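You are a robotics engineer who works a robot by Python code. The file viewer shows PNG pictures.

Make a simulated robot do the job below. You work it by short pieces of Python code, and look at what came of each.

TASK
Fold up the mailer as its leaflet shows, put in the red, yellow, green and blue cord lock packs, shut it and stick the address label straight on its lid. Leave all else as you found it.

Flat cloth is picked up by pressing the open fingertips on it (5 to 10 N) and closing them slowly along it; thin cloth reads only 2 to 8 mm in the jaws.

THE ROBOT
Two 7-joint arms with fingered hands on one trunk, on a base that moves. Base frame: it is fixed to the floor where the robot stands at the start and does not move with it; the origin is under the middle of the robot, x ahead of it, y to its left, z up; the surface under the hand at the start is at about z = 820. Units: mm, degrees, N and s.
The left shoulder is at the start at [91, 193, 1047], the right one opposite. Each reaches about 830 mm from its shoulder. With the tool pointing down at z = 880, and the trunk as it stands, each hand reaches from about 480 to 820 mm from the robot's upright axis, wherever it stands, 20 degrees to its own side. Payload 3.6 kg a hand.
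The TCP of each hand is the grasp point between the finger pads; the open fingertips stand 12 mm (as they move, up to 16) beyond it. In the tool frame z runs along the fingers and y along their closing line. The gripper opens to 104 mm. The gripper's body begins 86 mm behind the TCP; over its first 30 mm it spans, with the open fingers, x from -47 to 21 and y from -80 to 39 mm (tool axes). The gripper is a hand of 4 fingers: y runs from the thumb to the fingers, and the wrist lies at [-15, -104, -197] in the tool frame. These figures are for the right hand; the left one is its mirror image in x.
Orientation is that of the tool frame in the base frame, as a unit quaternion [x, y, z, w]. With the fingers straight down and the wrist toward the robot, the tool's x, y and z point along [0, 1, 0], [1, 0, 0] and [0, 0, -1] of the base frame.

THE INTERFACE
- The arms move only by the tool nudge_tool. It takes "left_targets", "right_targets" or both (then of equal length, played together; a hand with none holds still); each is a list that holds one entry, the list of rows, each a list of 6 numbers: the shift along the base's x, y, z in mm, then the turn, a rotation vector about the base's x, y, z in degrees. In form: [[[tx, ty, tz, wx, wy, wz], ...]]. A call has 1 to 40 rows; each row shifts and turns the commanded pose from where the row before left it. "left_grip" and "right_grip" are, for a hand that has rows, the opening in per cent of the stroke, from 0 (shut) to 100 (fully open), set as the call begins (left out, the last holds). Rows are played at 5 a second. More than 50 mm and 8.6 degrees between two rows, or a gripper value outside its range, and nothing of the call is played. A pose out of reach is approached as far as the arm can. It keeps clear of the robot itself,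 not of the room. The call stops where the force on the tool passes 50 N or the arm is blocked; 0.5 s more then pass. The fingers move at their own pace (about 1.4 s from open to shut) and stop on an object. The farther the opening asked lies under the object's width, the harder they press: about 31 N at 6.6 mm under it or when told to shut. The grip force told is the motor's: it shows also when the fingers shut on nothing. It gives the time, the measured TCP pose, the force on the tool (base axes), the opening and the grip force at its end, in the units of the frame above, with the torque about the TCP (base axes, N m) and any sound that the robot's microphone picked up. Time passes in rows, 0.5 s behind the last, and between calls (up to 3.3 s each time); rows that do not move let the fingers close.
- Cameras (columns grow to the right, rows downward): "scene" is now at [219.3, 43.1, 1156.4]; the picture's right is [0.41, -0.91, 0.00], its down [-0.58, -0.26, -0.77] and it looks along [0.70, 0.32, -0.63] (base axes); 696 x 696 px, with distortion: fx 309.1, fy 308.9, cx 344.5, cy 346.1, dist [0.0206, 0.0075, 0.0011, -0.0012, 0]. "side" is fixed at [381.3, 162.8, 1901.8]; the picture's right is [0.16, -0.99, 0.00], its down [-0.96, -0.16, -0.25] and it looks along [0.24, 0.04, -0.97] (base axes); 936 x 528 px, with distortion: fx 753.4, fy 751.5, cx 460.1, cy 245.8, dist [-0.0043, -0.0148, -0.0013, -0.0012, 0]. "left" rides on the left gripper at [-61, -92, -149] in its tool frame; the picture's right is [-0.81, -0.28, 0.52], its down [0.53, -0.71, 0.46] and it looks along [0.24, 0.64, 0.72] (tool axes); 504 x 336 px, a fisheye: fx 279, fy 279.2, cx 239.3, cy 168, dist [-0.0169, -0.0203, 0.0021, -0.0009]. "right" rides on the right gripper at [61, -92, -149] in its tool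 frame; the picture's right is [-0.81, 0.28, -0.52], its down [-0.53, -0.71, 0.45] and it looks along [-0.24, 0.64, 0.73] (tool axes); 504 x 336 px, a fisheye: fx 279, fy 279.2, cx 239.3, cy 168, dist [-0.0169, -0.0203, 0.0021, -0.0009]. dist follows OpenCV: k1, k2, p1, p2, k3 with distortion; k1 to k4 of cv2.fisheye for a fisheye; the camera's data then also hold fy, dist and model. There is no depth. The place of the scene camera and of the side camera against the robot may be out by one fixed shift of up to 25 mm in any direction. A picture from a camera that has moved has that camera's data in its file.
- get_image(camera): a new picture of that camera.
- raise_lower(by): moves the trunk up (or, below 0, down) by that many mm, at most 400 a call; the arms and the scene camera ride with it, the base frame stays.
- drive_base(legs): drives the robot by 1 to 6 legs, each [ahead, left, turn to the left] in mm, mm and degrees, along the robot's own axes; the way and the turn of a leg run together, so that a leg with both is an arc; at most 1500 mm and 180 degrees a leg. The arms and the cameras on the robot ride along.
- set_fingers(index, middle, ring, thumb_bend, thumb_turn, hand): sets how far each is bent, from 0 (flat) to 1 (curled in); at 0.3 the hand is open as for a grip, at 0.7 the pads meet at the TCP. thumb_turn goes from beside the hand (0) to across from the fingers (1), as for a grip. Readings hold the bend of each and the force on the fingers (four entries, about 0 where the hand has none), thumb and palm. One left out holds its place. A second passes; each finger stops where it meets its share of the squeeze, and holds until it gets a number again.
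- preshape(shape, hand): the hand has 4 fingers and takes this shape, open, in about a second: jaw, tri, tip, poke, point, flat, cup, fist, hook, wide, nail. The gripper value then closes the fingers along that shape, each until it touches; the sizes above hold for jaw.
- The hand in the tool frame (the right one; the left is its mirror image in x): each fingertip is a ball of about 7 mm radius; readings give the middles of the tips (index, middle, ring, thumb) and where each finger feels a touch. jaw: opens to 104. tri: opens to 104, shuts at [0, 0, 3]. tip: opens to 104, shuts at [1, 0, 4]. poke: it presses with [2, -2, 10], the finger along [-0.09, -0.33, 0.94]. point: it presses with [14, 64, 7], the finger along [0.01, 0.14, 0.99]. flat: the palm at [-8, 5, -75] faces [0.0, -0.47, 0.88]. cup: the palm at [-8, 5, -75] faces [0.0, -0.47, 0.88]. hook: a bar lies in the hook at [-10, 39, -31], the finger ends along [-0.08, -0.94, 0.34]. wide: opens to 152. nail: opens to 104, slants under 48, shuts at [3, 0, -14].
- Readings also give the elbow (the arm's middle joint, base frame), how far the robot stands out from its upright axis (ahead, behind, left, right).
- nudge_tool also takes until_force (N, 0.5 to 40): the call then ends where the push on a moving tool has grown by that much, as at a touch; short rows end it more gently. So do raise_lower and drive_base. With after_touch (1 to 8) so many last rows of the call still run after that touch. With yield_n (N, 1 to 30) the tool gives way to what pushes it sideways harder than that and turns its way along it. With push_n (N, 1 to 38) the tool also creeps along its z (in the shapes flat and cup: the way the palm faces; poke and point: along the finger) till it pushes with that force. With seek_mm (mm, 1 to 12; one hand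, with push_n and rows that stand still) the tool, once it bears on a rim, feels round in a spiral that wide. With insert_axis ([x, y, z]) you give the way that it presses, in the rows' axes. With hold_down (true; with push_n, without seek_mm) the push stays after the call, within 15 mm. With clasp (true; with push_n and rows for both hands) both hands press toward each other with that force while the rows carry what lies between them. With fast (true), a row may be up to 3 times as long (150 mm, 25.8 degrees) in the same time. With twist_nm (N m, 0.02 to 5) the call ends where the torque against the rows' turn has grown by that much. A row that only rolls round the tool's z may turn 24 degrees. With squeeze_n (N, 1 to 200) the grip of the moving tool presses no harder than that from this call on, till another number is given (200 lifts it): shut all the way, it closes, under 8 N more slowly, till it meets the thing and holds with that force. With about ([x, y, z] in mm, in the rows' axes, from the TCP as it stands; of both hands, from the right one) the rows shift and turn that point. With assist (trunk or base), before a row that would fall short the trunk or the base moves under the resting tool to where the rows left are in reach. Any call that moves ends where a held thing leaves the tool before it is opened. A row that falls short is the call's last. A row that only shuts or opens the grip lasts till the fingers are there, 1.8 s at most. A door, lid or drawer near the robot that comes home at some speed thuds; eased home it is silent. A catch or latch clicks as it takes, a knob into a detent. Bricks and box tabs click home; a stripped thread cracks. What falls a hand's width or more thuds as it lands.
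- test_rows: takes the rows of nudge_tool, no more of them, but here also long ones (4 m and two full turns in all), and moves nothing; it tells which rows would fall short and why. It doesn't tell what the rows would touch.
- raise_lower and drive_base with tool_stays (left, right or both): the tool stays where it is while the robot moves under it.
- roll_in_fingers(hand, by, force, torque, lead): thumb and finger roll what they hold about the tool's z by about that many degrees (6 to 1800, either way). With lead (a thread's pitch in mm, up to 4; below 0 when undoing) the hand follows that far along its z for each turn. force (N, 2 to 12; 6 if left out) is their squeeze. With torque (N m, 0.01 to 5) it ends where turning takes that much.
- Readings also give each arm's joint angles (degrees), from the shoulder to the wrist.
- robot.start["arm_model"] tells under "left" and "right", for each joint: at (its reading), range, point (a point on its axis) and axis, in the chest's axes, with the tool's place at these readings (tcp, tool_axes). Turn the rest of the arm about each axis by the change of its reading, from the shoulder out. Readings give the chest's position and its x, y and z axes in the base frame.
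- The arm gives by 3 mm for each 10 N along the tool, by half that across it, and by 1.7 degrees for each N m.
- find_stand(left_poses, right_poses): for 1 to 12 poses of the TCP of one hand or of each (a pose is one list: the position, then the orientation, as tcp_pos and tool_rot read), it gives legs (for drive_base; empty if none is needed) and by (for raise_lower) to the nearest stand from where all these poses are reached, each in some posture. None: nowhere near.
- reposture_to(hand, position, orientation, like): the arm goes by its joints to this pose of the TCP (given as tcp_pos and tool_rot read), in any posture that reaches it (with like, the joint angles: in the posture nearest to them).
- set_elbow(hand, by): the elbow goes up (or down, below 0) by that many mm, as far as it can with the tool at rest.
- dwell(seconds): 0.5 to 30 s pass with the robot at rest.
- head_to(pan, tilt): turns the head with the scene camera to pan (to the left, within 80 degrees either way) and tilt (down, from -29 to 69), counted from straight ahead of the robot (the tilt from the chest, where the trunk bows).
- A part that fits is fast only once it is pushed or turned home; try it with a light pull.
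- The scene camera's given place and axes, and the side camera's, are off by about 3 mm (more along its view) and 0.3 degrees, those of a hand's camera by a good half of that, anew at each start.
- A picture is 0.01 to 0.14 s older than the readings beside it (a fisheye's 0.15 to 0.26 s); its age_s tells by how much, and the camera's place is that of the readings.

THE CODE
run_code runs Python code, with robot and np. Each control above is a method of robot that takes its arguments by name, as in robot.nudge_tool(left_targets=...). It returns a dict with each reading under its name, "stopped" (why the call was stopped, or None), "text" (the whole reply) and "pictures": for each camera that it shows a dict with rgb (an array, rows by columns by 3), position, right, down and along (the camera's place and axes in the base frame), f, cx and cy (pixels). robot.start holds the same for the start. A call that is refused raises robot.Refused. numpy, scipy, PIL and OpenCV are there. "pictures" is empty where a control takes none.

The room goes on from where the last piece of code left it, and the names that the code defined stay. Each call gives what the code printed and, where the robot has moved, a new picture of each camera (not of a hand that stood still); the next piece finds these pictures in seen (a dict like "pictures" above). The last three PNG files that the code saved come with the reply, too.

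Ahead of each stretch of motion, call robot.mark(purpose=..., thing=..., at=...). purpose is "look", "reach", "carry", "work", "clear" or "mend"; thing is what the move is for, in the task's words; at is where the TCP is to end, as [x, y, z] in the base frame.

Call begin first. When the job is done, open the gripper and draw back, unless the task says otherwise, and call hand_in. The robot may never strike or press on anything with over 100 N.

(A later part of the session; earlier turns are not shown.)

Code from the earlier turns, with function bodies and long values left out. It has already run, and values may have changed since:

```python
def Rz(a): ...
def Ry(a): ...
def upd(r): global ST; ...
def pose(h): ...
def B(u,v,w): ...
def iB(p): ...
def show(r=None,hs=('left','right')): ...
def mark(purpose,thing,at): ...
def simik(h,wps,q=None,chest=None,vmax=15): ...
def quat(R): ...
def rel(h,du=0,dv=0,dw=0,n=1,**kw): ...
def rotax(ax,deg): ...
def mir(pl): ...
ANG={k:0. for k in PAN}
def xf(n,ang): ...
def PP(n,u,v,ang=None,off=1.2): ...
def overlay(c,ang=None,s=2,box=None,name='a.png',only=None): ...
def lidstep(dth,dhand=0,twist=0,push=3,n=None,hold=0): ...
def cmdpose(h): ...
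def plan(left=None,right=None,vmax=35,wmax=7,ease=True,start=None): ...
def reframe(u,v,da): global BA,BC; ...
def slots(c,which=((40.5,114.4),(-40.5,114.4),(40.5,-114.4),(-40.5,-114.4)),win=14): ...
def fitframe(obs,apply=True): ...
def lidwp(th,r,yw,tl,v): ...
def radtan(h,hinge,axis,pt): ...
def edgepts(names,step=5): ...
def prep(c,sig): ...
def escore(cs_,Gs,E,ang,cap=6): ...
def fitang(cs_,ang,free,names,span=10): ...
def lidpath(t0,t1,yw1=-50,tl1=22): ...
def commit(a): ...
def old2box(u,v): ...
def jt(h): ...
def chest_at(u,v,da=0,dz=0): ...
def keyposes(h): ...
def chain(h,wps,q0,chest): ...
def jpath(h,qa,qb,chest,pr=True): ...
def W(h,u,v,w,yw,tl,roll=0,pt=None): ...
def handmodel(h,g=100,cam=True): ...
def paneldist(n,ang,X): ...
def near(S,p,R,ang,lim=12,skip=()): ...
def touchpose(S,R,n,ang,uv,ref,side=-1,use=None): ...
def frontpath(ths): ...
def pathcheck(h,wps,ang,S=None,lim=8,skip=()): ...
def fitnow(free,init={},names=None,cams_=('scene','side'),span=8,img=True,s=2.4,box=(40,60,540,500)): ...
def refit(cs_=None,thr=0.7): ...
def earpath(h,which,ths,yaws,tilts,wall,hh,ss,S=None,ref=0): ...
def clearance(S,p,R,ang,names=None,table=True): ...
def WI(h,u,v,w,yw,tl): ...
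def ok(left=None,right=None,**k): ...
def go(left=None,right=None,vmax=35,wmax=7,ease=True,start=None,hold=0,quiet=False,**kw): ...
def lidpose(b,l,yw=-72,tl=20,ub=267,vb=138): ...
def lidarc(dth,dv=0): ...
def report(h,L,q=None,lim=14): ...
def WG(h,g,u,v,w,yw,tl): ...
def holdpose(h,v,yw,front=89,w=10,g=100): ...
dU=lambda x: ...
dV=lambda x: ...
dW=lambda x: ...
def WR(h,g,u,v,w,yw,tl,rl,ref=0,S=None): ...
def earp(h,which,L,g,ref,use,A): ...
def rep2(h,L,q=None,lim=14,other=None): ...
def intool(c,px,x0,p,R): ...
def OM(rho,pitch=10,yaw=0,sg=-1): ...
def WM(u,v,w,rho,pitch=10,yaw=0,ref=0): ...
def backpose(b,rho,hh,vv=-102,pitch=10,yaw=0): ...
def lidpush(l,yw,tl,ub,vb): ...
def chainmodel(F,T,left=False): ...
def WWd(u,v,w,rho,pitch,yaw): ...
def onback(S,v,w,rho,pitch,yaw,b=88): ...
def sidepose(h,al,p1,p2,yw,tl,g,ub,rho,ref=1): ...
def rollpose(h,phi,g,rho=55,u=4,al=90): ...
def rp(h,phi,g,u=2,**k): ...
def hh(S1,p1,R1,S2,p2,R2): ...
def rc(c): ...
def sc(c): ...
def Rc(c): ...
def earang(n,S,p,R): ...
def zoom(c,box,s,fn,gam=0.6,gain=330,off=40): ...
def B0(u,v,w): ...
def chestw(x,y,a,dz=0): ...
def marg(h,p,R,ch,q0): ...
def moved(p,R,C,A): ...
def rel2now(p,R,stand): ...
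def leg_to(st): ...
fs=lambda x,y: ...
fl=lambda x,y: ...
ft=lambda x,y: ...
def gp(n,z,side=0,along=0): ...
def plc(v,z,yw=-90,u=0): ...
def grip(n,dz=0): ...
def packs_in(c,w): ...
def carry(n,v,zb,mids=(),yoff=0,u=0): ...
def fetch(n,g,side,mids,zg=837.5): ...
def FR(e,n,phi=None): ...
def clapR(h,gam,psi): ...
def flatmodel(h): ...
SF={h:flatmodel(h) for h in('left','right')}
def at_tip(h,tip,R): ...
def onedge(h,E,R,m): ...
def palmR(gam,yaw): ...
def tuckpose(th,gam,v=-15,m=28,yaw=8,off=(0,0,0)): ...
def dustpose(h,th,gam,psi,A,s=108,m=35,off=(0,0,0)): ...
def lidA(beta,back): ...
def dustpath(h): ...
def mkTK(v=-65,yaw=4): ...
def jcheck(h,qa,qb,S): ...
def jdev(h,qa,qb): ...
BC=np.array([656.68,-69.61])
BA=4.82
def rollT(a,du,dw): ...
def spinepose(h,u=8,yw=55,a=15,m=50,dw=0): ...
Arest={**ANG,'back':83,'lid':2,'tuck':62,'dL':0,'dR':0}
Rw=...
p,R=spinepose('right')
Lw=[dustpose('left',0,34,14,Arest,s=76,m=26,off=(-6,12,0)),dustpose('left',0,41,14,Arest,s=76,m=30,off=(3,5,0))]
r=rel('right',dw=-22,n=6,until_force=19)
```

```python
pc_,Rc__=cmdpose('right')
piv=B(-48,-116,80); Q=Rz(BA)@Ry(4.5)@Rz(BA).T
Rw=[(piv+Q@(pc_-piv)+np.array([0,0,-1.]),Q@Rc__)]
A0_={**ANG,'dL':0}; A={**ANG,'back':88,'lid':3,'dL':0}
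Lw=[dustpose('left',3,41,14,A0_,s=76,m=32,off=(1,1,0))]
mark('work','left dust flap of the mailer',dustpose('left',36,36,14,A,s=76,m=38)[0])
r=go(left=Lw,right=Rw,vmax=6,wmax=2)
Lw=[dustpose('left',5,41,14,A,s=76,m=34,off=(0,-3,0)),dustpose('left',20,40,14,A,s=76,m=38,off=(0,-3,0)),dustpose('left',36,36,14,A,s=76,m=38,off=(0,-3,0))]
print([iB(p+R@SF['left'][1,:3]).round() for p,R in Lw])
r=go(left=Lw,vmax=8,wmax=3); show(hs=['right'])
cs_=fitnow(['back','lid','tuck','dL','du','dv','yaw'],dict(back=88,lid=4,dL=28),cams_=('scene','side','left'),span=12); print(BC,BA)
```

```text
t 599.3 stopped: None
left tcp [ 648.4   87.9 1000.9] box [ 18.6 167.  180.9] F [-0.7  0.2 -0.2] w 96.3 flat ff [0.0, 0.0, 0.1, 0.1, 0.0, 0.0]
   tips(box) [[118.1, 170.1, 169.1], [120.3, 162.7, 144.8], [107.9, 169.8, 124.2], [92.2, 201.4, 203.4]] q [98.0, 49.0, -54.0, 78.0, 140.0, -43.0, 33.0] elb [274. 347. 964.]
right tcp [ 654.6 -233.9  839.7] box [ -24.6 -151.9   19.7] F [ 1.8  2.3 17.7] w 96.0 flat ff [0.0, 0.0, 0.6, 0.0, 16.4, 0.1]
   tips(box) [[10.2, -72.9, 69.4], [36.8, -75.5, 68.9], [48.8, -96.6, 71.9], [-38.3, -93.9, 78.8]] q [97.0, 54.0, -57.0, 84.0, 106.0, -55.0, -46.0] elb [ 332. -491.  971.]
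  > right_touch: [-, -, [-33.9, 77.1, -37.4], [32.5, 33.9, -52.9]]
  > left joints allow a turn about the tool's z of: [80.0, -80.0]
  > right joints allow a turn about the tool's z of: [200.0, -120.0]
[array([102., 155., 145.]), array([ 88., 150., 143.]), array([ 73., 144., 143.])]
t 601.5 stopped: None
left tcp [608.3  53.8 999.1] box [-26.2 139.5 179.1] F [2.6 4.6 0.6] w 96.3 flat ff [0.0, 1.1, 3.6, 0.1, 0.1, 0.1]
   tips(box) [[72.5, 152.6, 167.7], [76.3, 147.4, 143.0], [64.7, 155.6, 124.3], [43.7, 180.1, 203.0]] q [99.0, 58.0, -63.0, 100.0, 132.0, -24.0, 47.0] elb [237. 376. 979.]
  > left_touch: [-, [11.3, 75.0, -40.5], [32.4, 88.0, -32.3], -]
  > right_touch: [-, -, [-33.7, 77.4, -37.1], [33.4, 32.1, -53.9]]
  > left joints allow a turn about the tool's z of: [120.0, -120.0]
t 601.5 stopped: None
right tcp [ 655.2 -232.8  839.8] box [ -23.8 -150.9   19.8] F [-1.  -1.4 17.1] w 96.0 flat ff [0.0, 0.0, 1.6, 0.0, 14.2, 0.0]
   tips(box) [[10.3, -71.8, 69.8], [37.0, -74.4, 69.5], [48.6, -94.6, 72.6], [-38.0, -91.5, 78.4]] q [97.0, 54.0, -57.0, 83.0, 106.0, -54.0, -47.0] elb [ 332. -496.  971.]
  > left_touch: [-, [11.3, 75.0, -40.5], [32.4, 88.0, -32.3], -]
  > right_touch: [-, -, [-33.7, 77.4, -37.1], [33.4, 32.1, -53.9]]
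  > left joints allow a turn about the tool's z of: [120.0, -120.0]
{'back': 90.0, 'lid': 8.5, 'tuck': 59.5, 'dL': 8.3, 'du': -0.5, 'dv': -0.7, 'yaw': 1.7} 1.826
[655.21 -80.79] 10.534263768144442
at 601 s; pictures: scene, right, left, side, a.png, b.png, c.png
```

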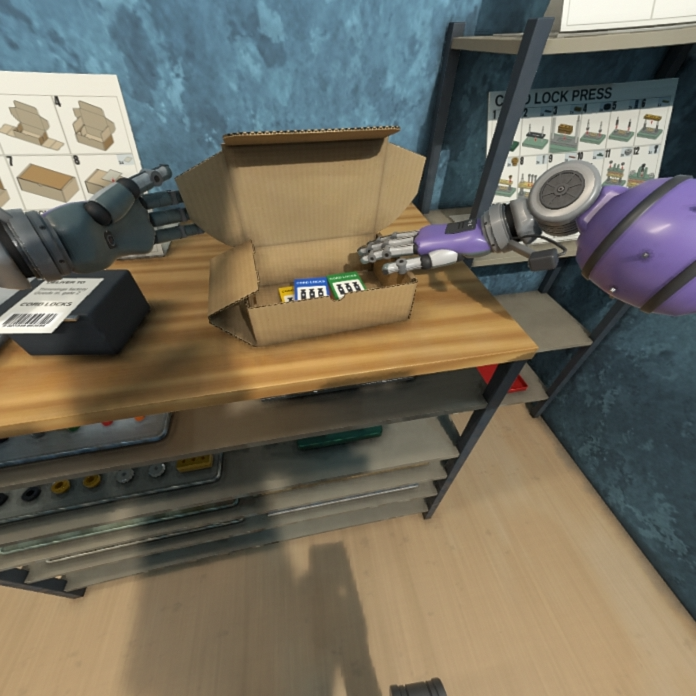

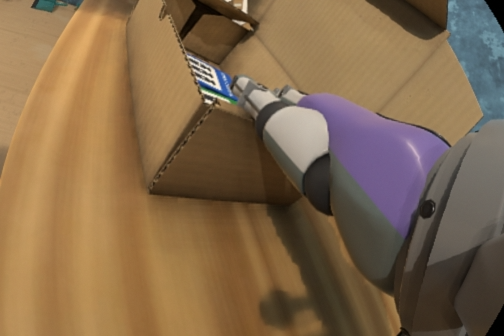

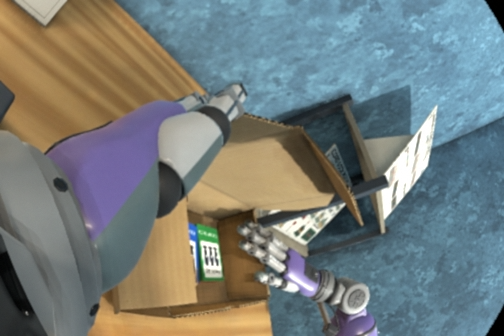

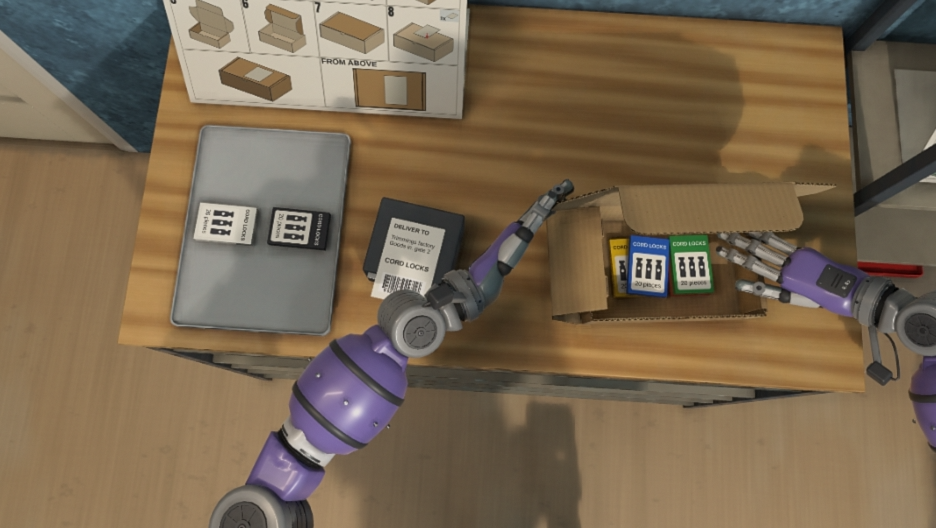

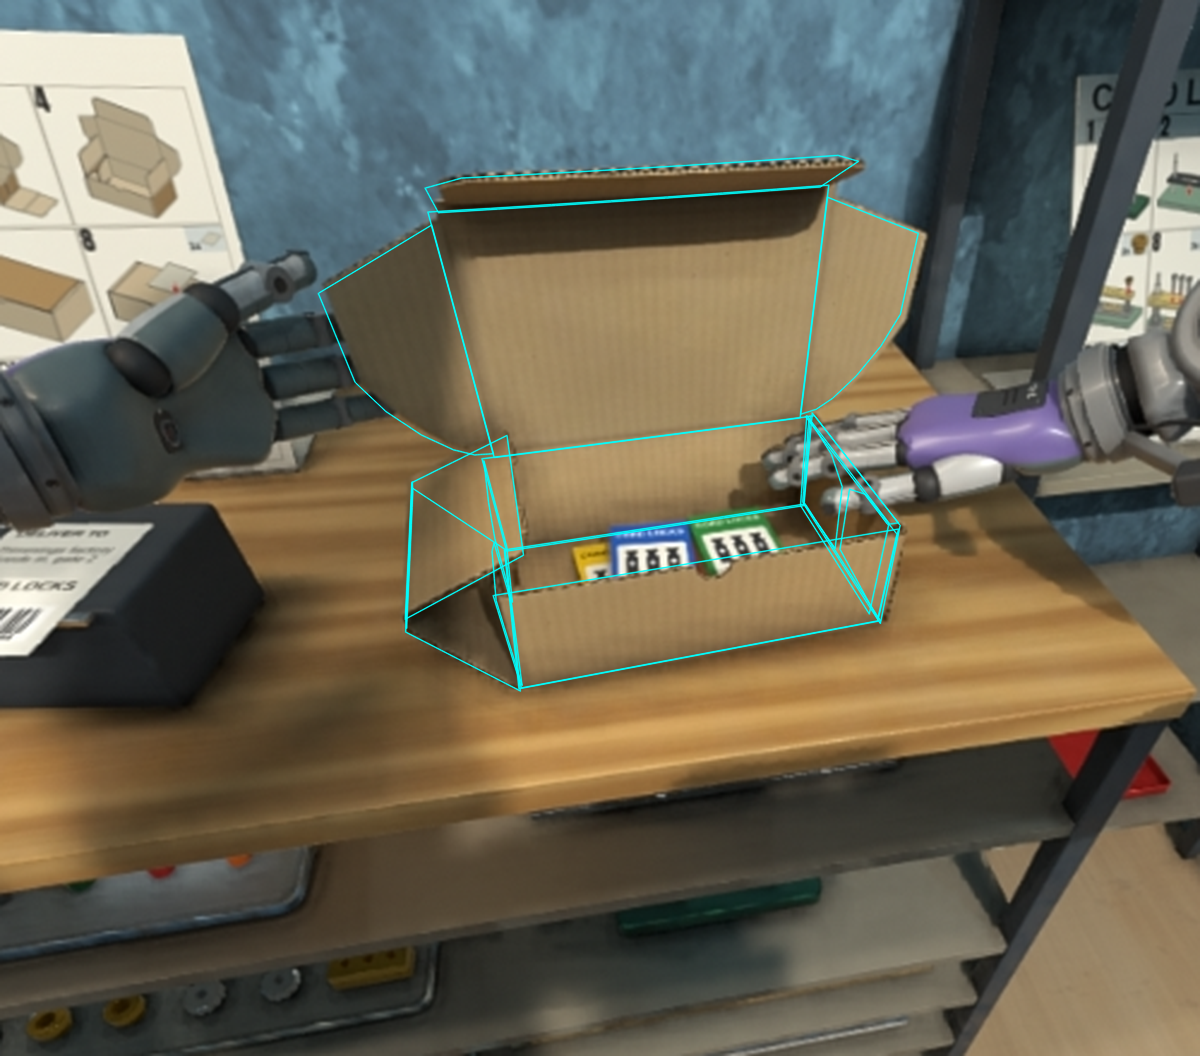

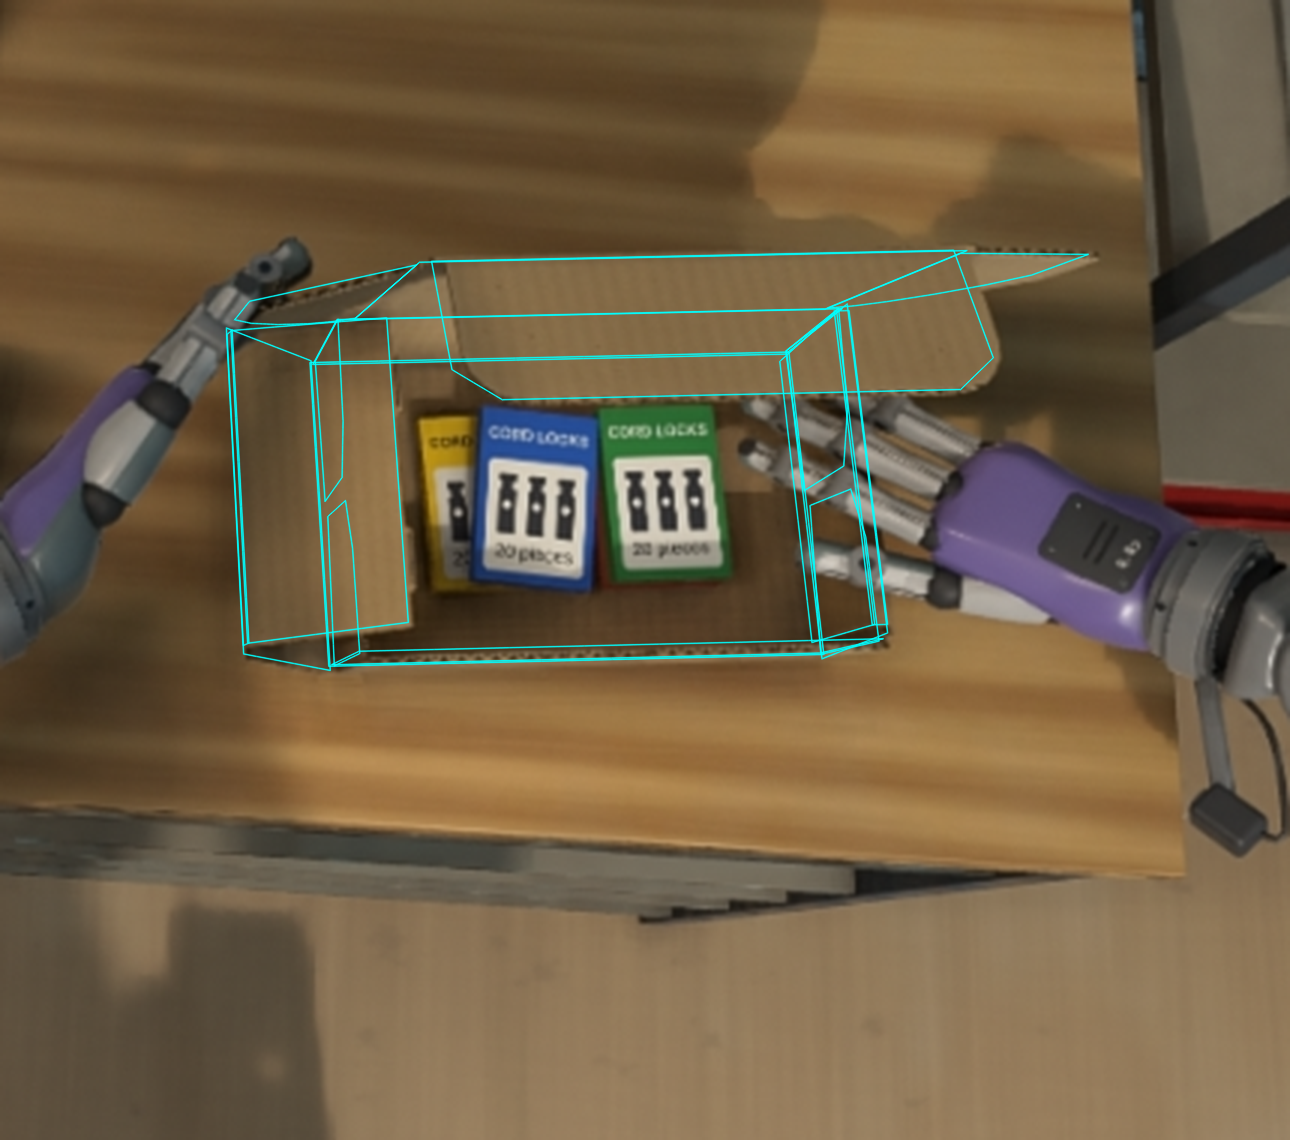

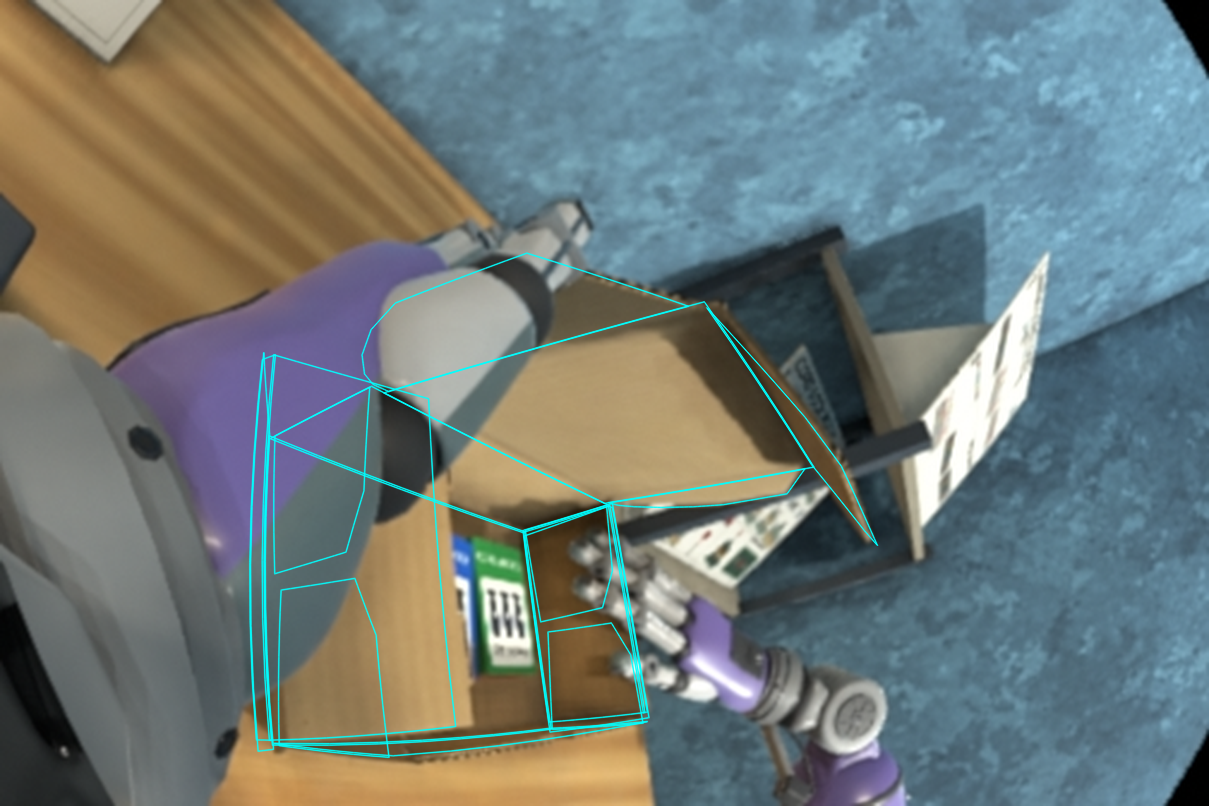

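```python
A={**ANG,'back':90,'lid':7.5}
print('check',iB(pose('left')[0]).round(),[iB(dustpose('left',t,34,14,{**ANG},s=70,m=m_)[0]).round() for t,m_ in((9,36),(9,40))])
Lw=[dustpose('left',t,g,14,A,s=70,m=38,off=(0,-5,0)) for t,g in((22,33),(36,31),(50,27))]
print([iB(p+R@SF['left'][1,:3]).round() for p,R in Lw],near(SF['left'],*Lw[-1],{**A,'dL':50},30))
mark('work','left dust flap of the mailer',Lw[-1][0])
r=go(left=Lw,vmax=8,wmax=3); show(hs=['right'])
cs_=fitnow(['back','lid','tuck','dL','du','dv','yaw'],dict(back=90,lid=7,dL=42),cams_=('scene','side','left'),span=14); print(BC,BA)
```

```text
check [-22. 141. 179.] [array([-12., 152., 172.]), array([ -9., 150., 171.])]
[array([ 78., 151., 134.]), array([ 65., 145., 132.]), array([ 54., 137., 130.])] {'lid': (23, 1), 'dL': (-5, 12), 'iL': (24, 2)}
t 603.6 stopped: None
left tcp [587.6  25.1 985.8] box [-47.1 116.5 165.8] F [1.9 2.4 0.7] w 96.3 flat ff [0.0, 0.0, 3.2, 0.0, 0.0, 0.1]
   tips(box) [[49.0, 142.9, 155.6], [52.8, 138.0, 131.3], [39.4, 142.2, 110.6], [16.7, 165.3, 191.4]] q [140.0, 60.0, -119.0, 115.0, 124.0, 11.0, 68.0] elb [ 240.  382. 1082.]
  > left_touch: [-, -, [34.6, 92.1, -21.9], -]
  > right_touch: [-, -, [-33.3, 77.6, -35.9], [31.8, 30.0, -55.6]]
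  > left joints allow a turn about the tool's z of: [360.0, -150.0]
t 603.6 stopped: None
right tcp [ 655.2 -232.4  839.9] box [ -27.7 -149.1   19.9] F [ 1.1 -0.5 16.8] w 96.0 flat ff [0.0, 0.0, 5.5, 0.1, 9.9, 0.1]
   tips(box) [[8.1, -70.8, 70.1], [34.7, -74.1, 70.0], [46.8, -94.1, 75.5], [-40.5, -90.9, 78.3]] q [97.0, 54.0, -57.0, 84.0, 106.0, -54.0, -47.0] elb [ 334. -492.  968.]
  > left_touch: [-, -, [34.6, 92.1, -21.9], -]
  > right_touch: [-, -, [-33.3, 77.6, -35.9], [31.8, 30.0, -55.6]]
  > left joints allow a turn about the tool's z of: [360.0, -150.0]
{'back': 90.1, 'lid': 5.6, 'tuck': 63.1, 'dL': 42.9, 'du': -8.0, 'dv': -2.0, 'yaw': 4.0} 1.945
[647.72 -84.2 ] 14.487039458067791
at 604 s; pictures: scene, left, side, a.png, b.png, c.png
```

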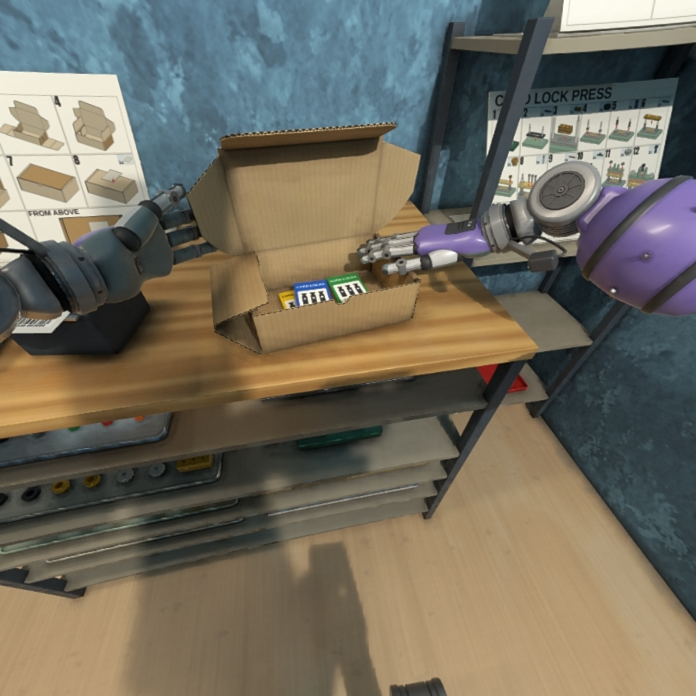

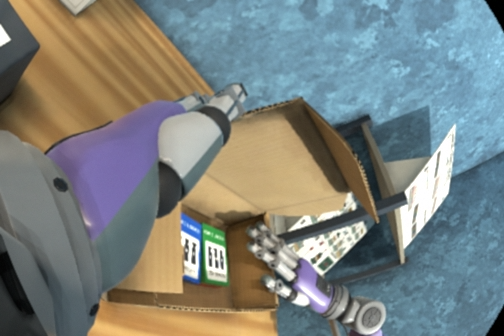

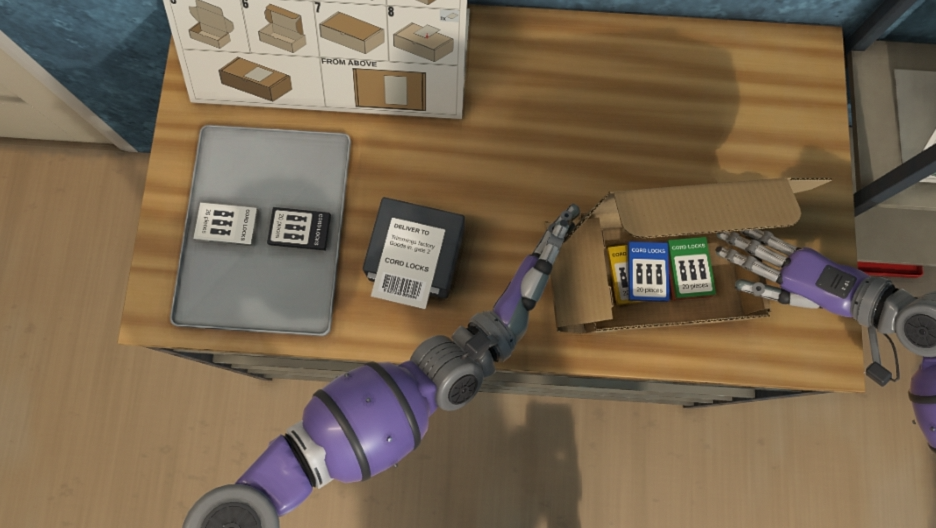

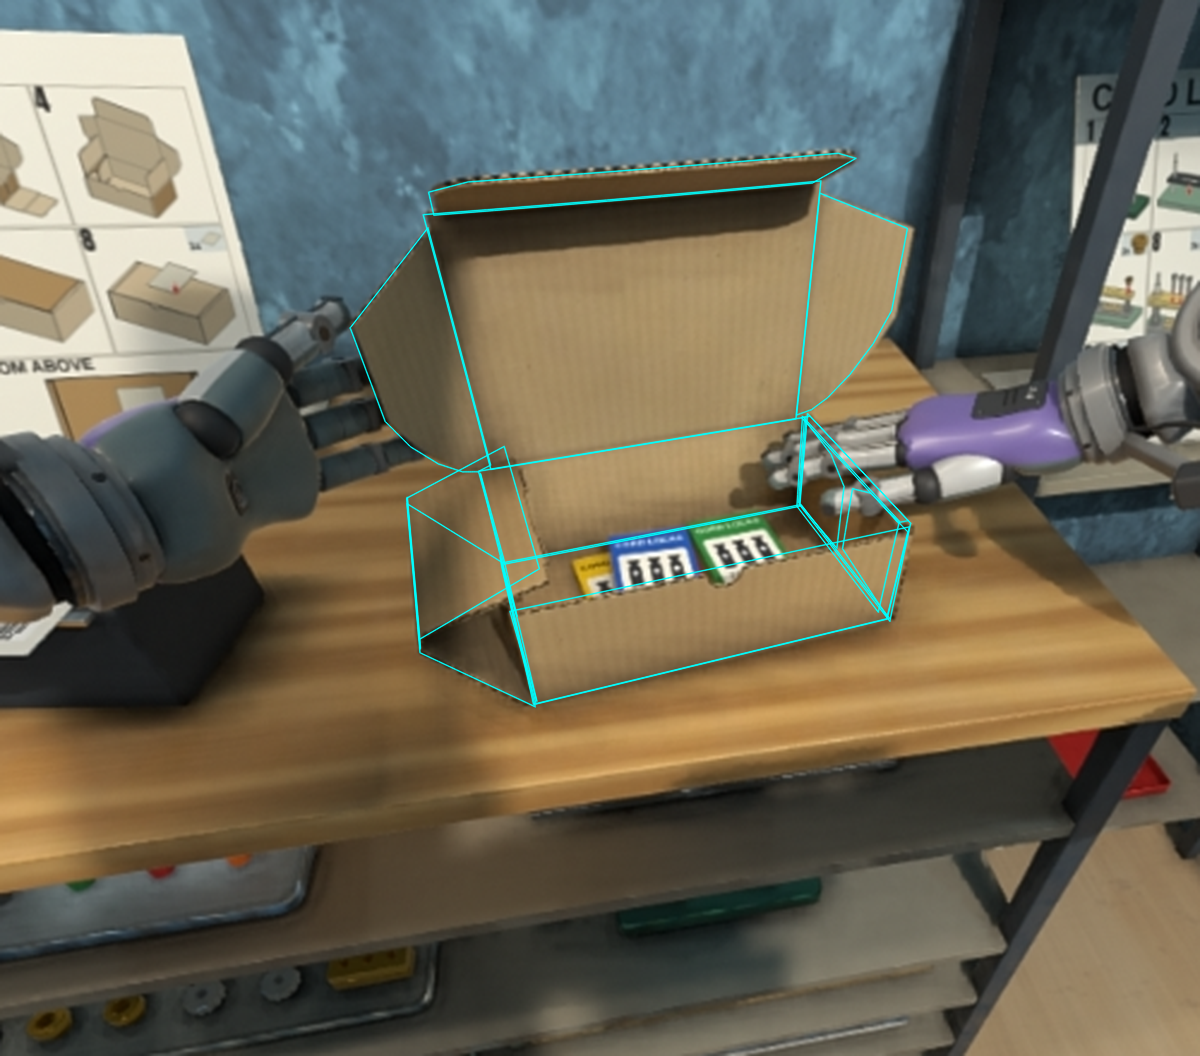

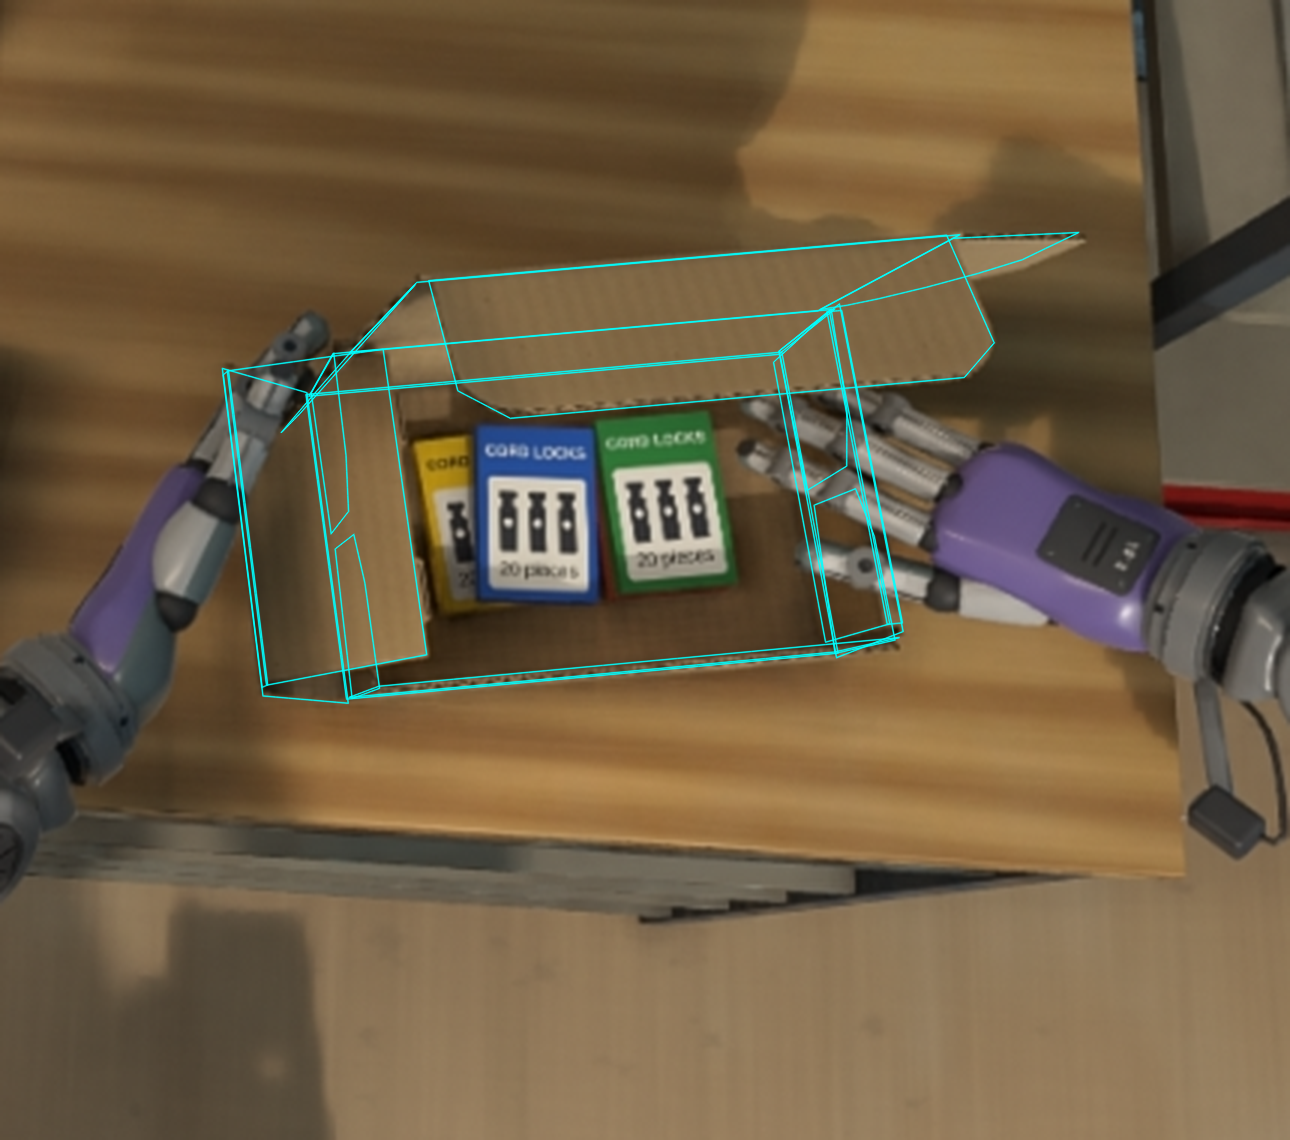

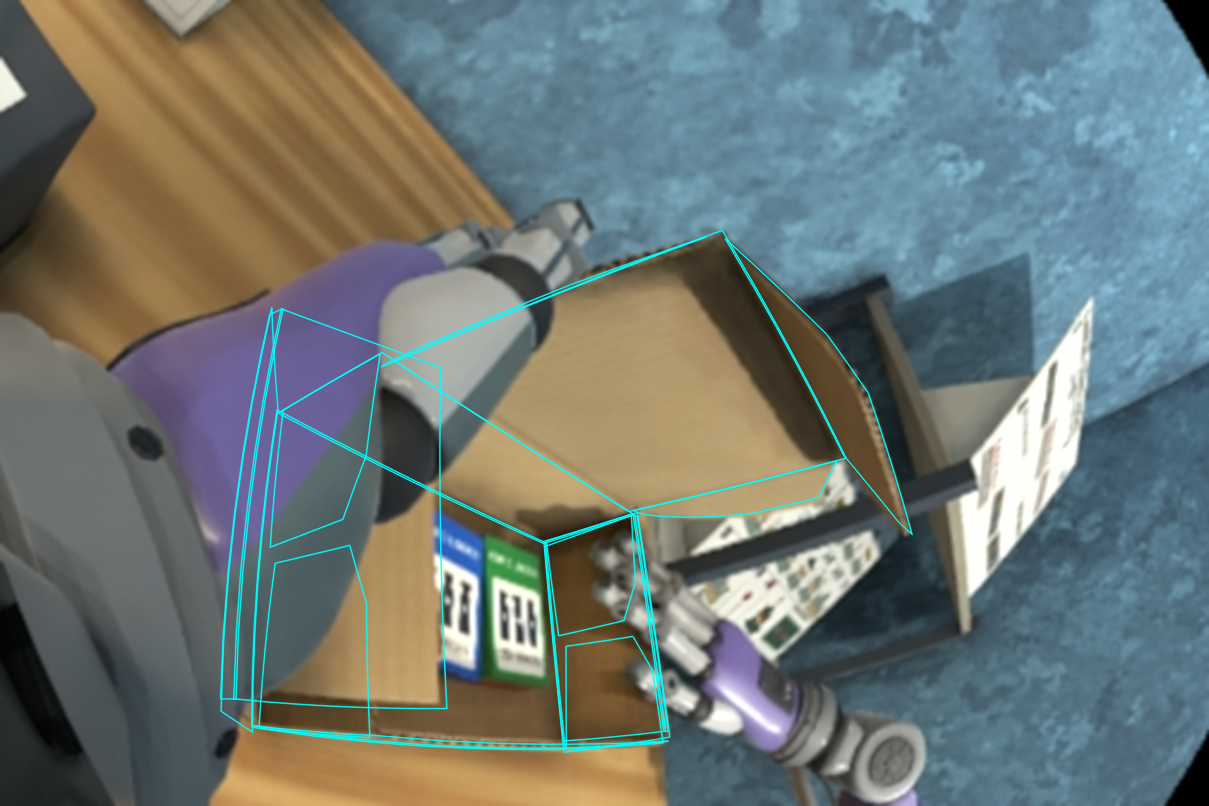

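```python
A={**ANG,'back':90,'lid':4}
Lw=[dustpose('left',t,g,14,A,s=s_,m=m_,off=(0,-5,0)) for t,g,s_,m_ in((58,30,74,30),(76,27,80,26),(93,25,82,24))]
print([iB(p+R@SF['left'][1,:3]).round() for p,R in [pose('left')]+Lw],near(SF['left'],*Lw[-1],{**A,'dL':93},30),simik('left',Lw))
mark('work','left dust flap of the mailer',Lw[-1][0])
r=go(left=Lw,vmax=9,wmax=3); show(hs=['right'])
cs_=fitnow(['back','lid','dL','du','dv','yaw','oL','sL','iL'],dict(back=89,lid=4,dL=88),cams_=('scene','side','left'),span=10); print(BC,BA)
```

```text
[array([ 70., 135., 130.]), array([ 45., 131., 139.]), array([ 35., 122., 154.]), array([ 29., 111., 155.])] {'dL': (-5, 1)} (array([ 152.,   54., -128.,  129.,  162.,   29.,   39.]), np.float64(0.0), array([ 252.,  364., 1128.]))
t 606.2 stopped: None
left tcp [ 558.4  -20.1 1010.5] box [-70.4  84.4 190.5] F [0.9 2.4 0. ] w 96.3 flat ff [0.0, 0.1, 3.2, 0.0, 0.1, 0.0]
   tips(box) [[24.4, 115.3, 180.7], [28.4, 111.1, 156.3], [14.2, 115.3, 135.9], [-8.9, 135.6, 216.9]] q [157.0, 51.0, -133.0, 129.0, 159.0, 32.0, 45.0] elb [ 255.  355. 1146.]
  > left_touch: [-, -, [34.3, 96.7, -18.8], -]
  > right_touch: [-, -, [-33.3, 69.8, -42.4], [25.7, 7.7, -64.4]]
  > left joints allow a turn about the tool's z of: [310.0, -10.0]
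t 606.2 stopped: None
right tcp [ 655.8 -233.9  834.4] box [ -29.6 -147.    14.4] F [-2.1 -3.4 10. ] w 96.0 flat ff [0.0, 0.1, 3.1, 0.0, 6.2, 0.1]
   tips(box) [[11.9, -70.8, 63.4], [38.1, -75.9, 63.2], [47.4, -98.8, 64.6], [-33.6, -88.6, 72.6]] q [98.0, 54.0, -58.0, 84.0, 106.0, -54.0, -47.0] elb [ 333. -494.  970.]
  > left_touch: [-, -, [34.3, 96.7, -18.8], -]
  > right_touch: [-, -, [-33.3, 69.8, -42.4], [25.7, 7.7, -64.4]]
  > left joints allow a turn about the tool's z of: [310.0, -10.0]
{'back': 95.3, 'lid': 1.7, 'dL': 80.4, 'du': -14.8, 'dv': -8.5, 'yaw': 6.8, 'oL': 58.4, 'sL': 26.5, 'iL': 74.4} 1.648
[635.48 -96.17] 21.27641326420434
at 606 s; pictures: scene, right, left, side, a.png, b.png, c.png
```

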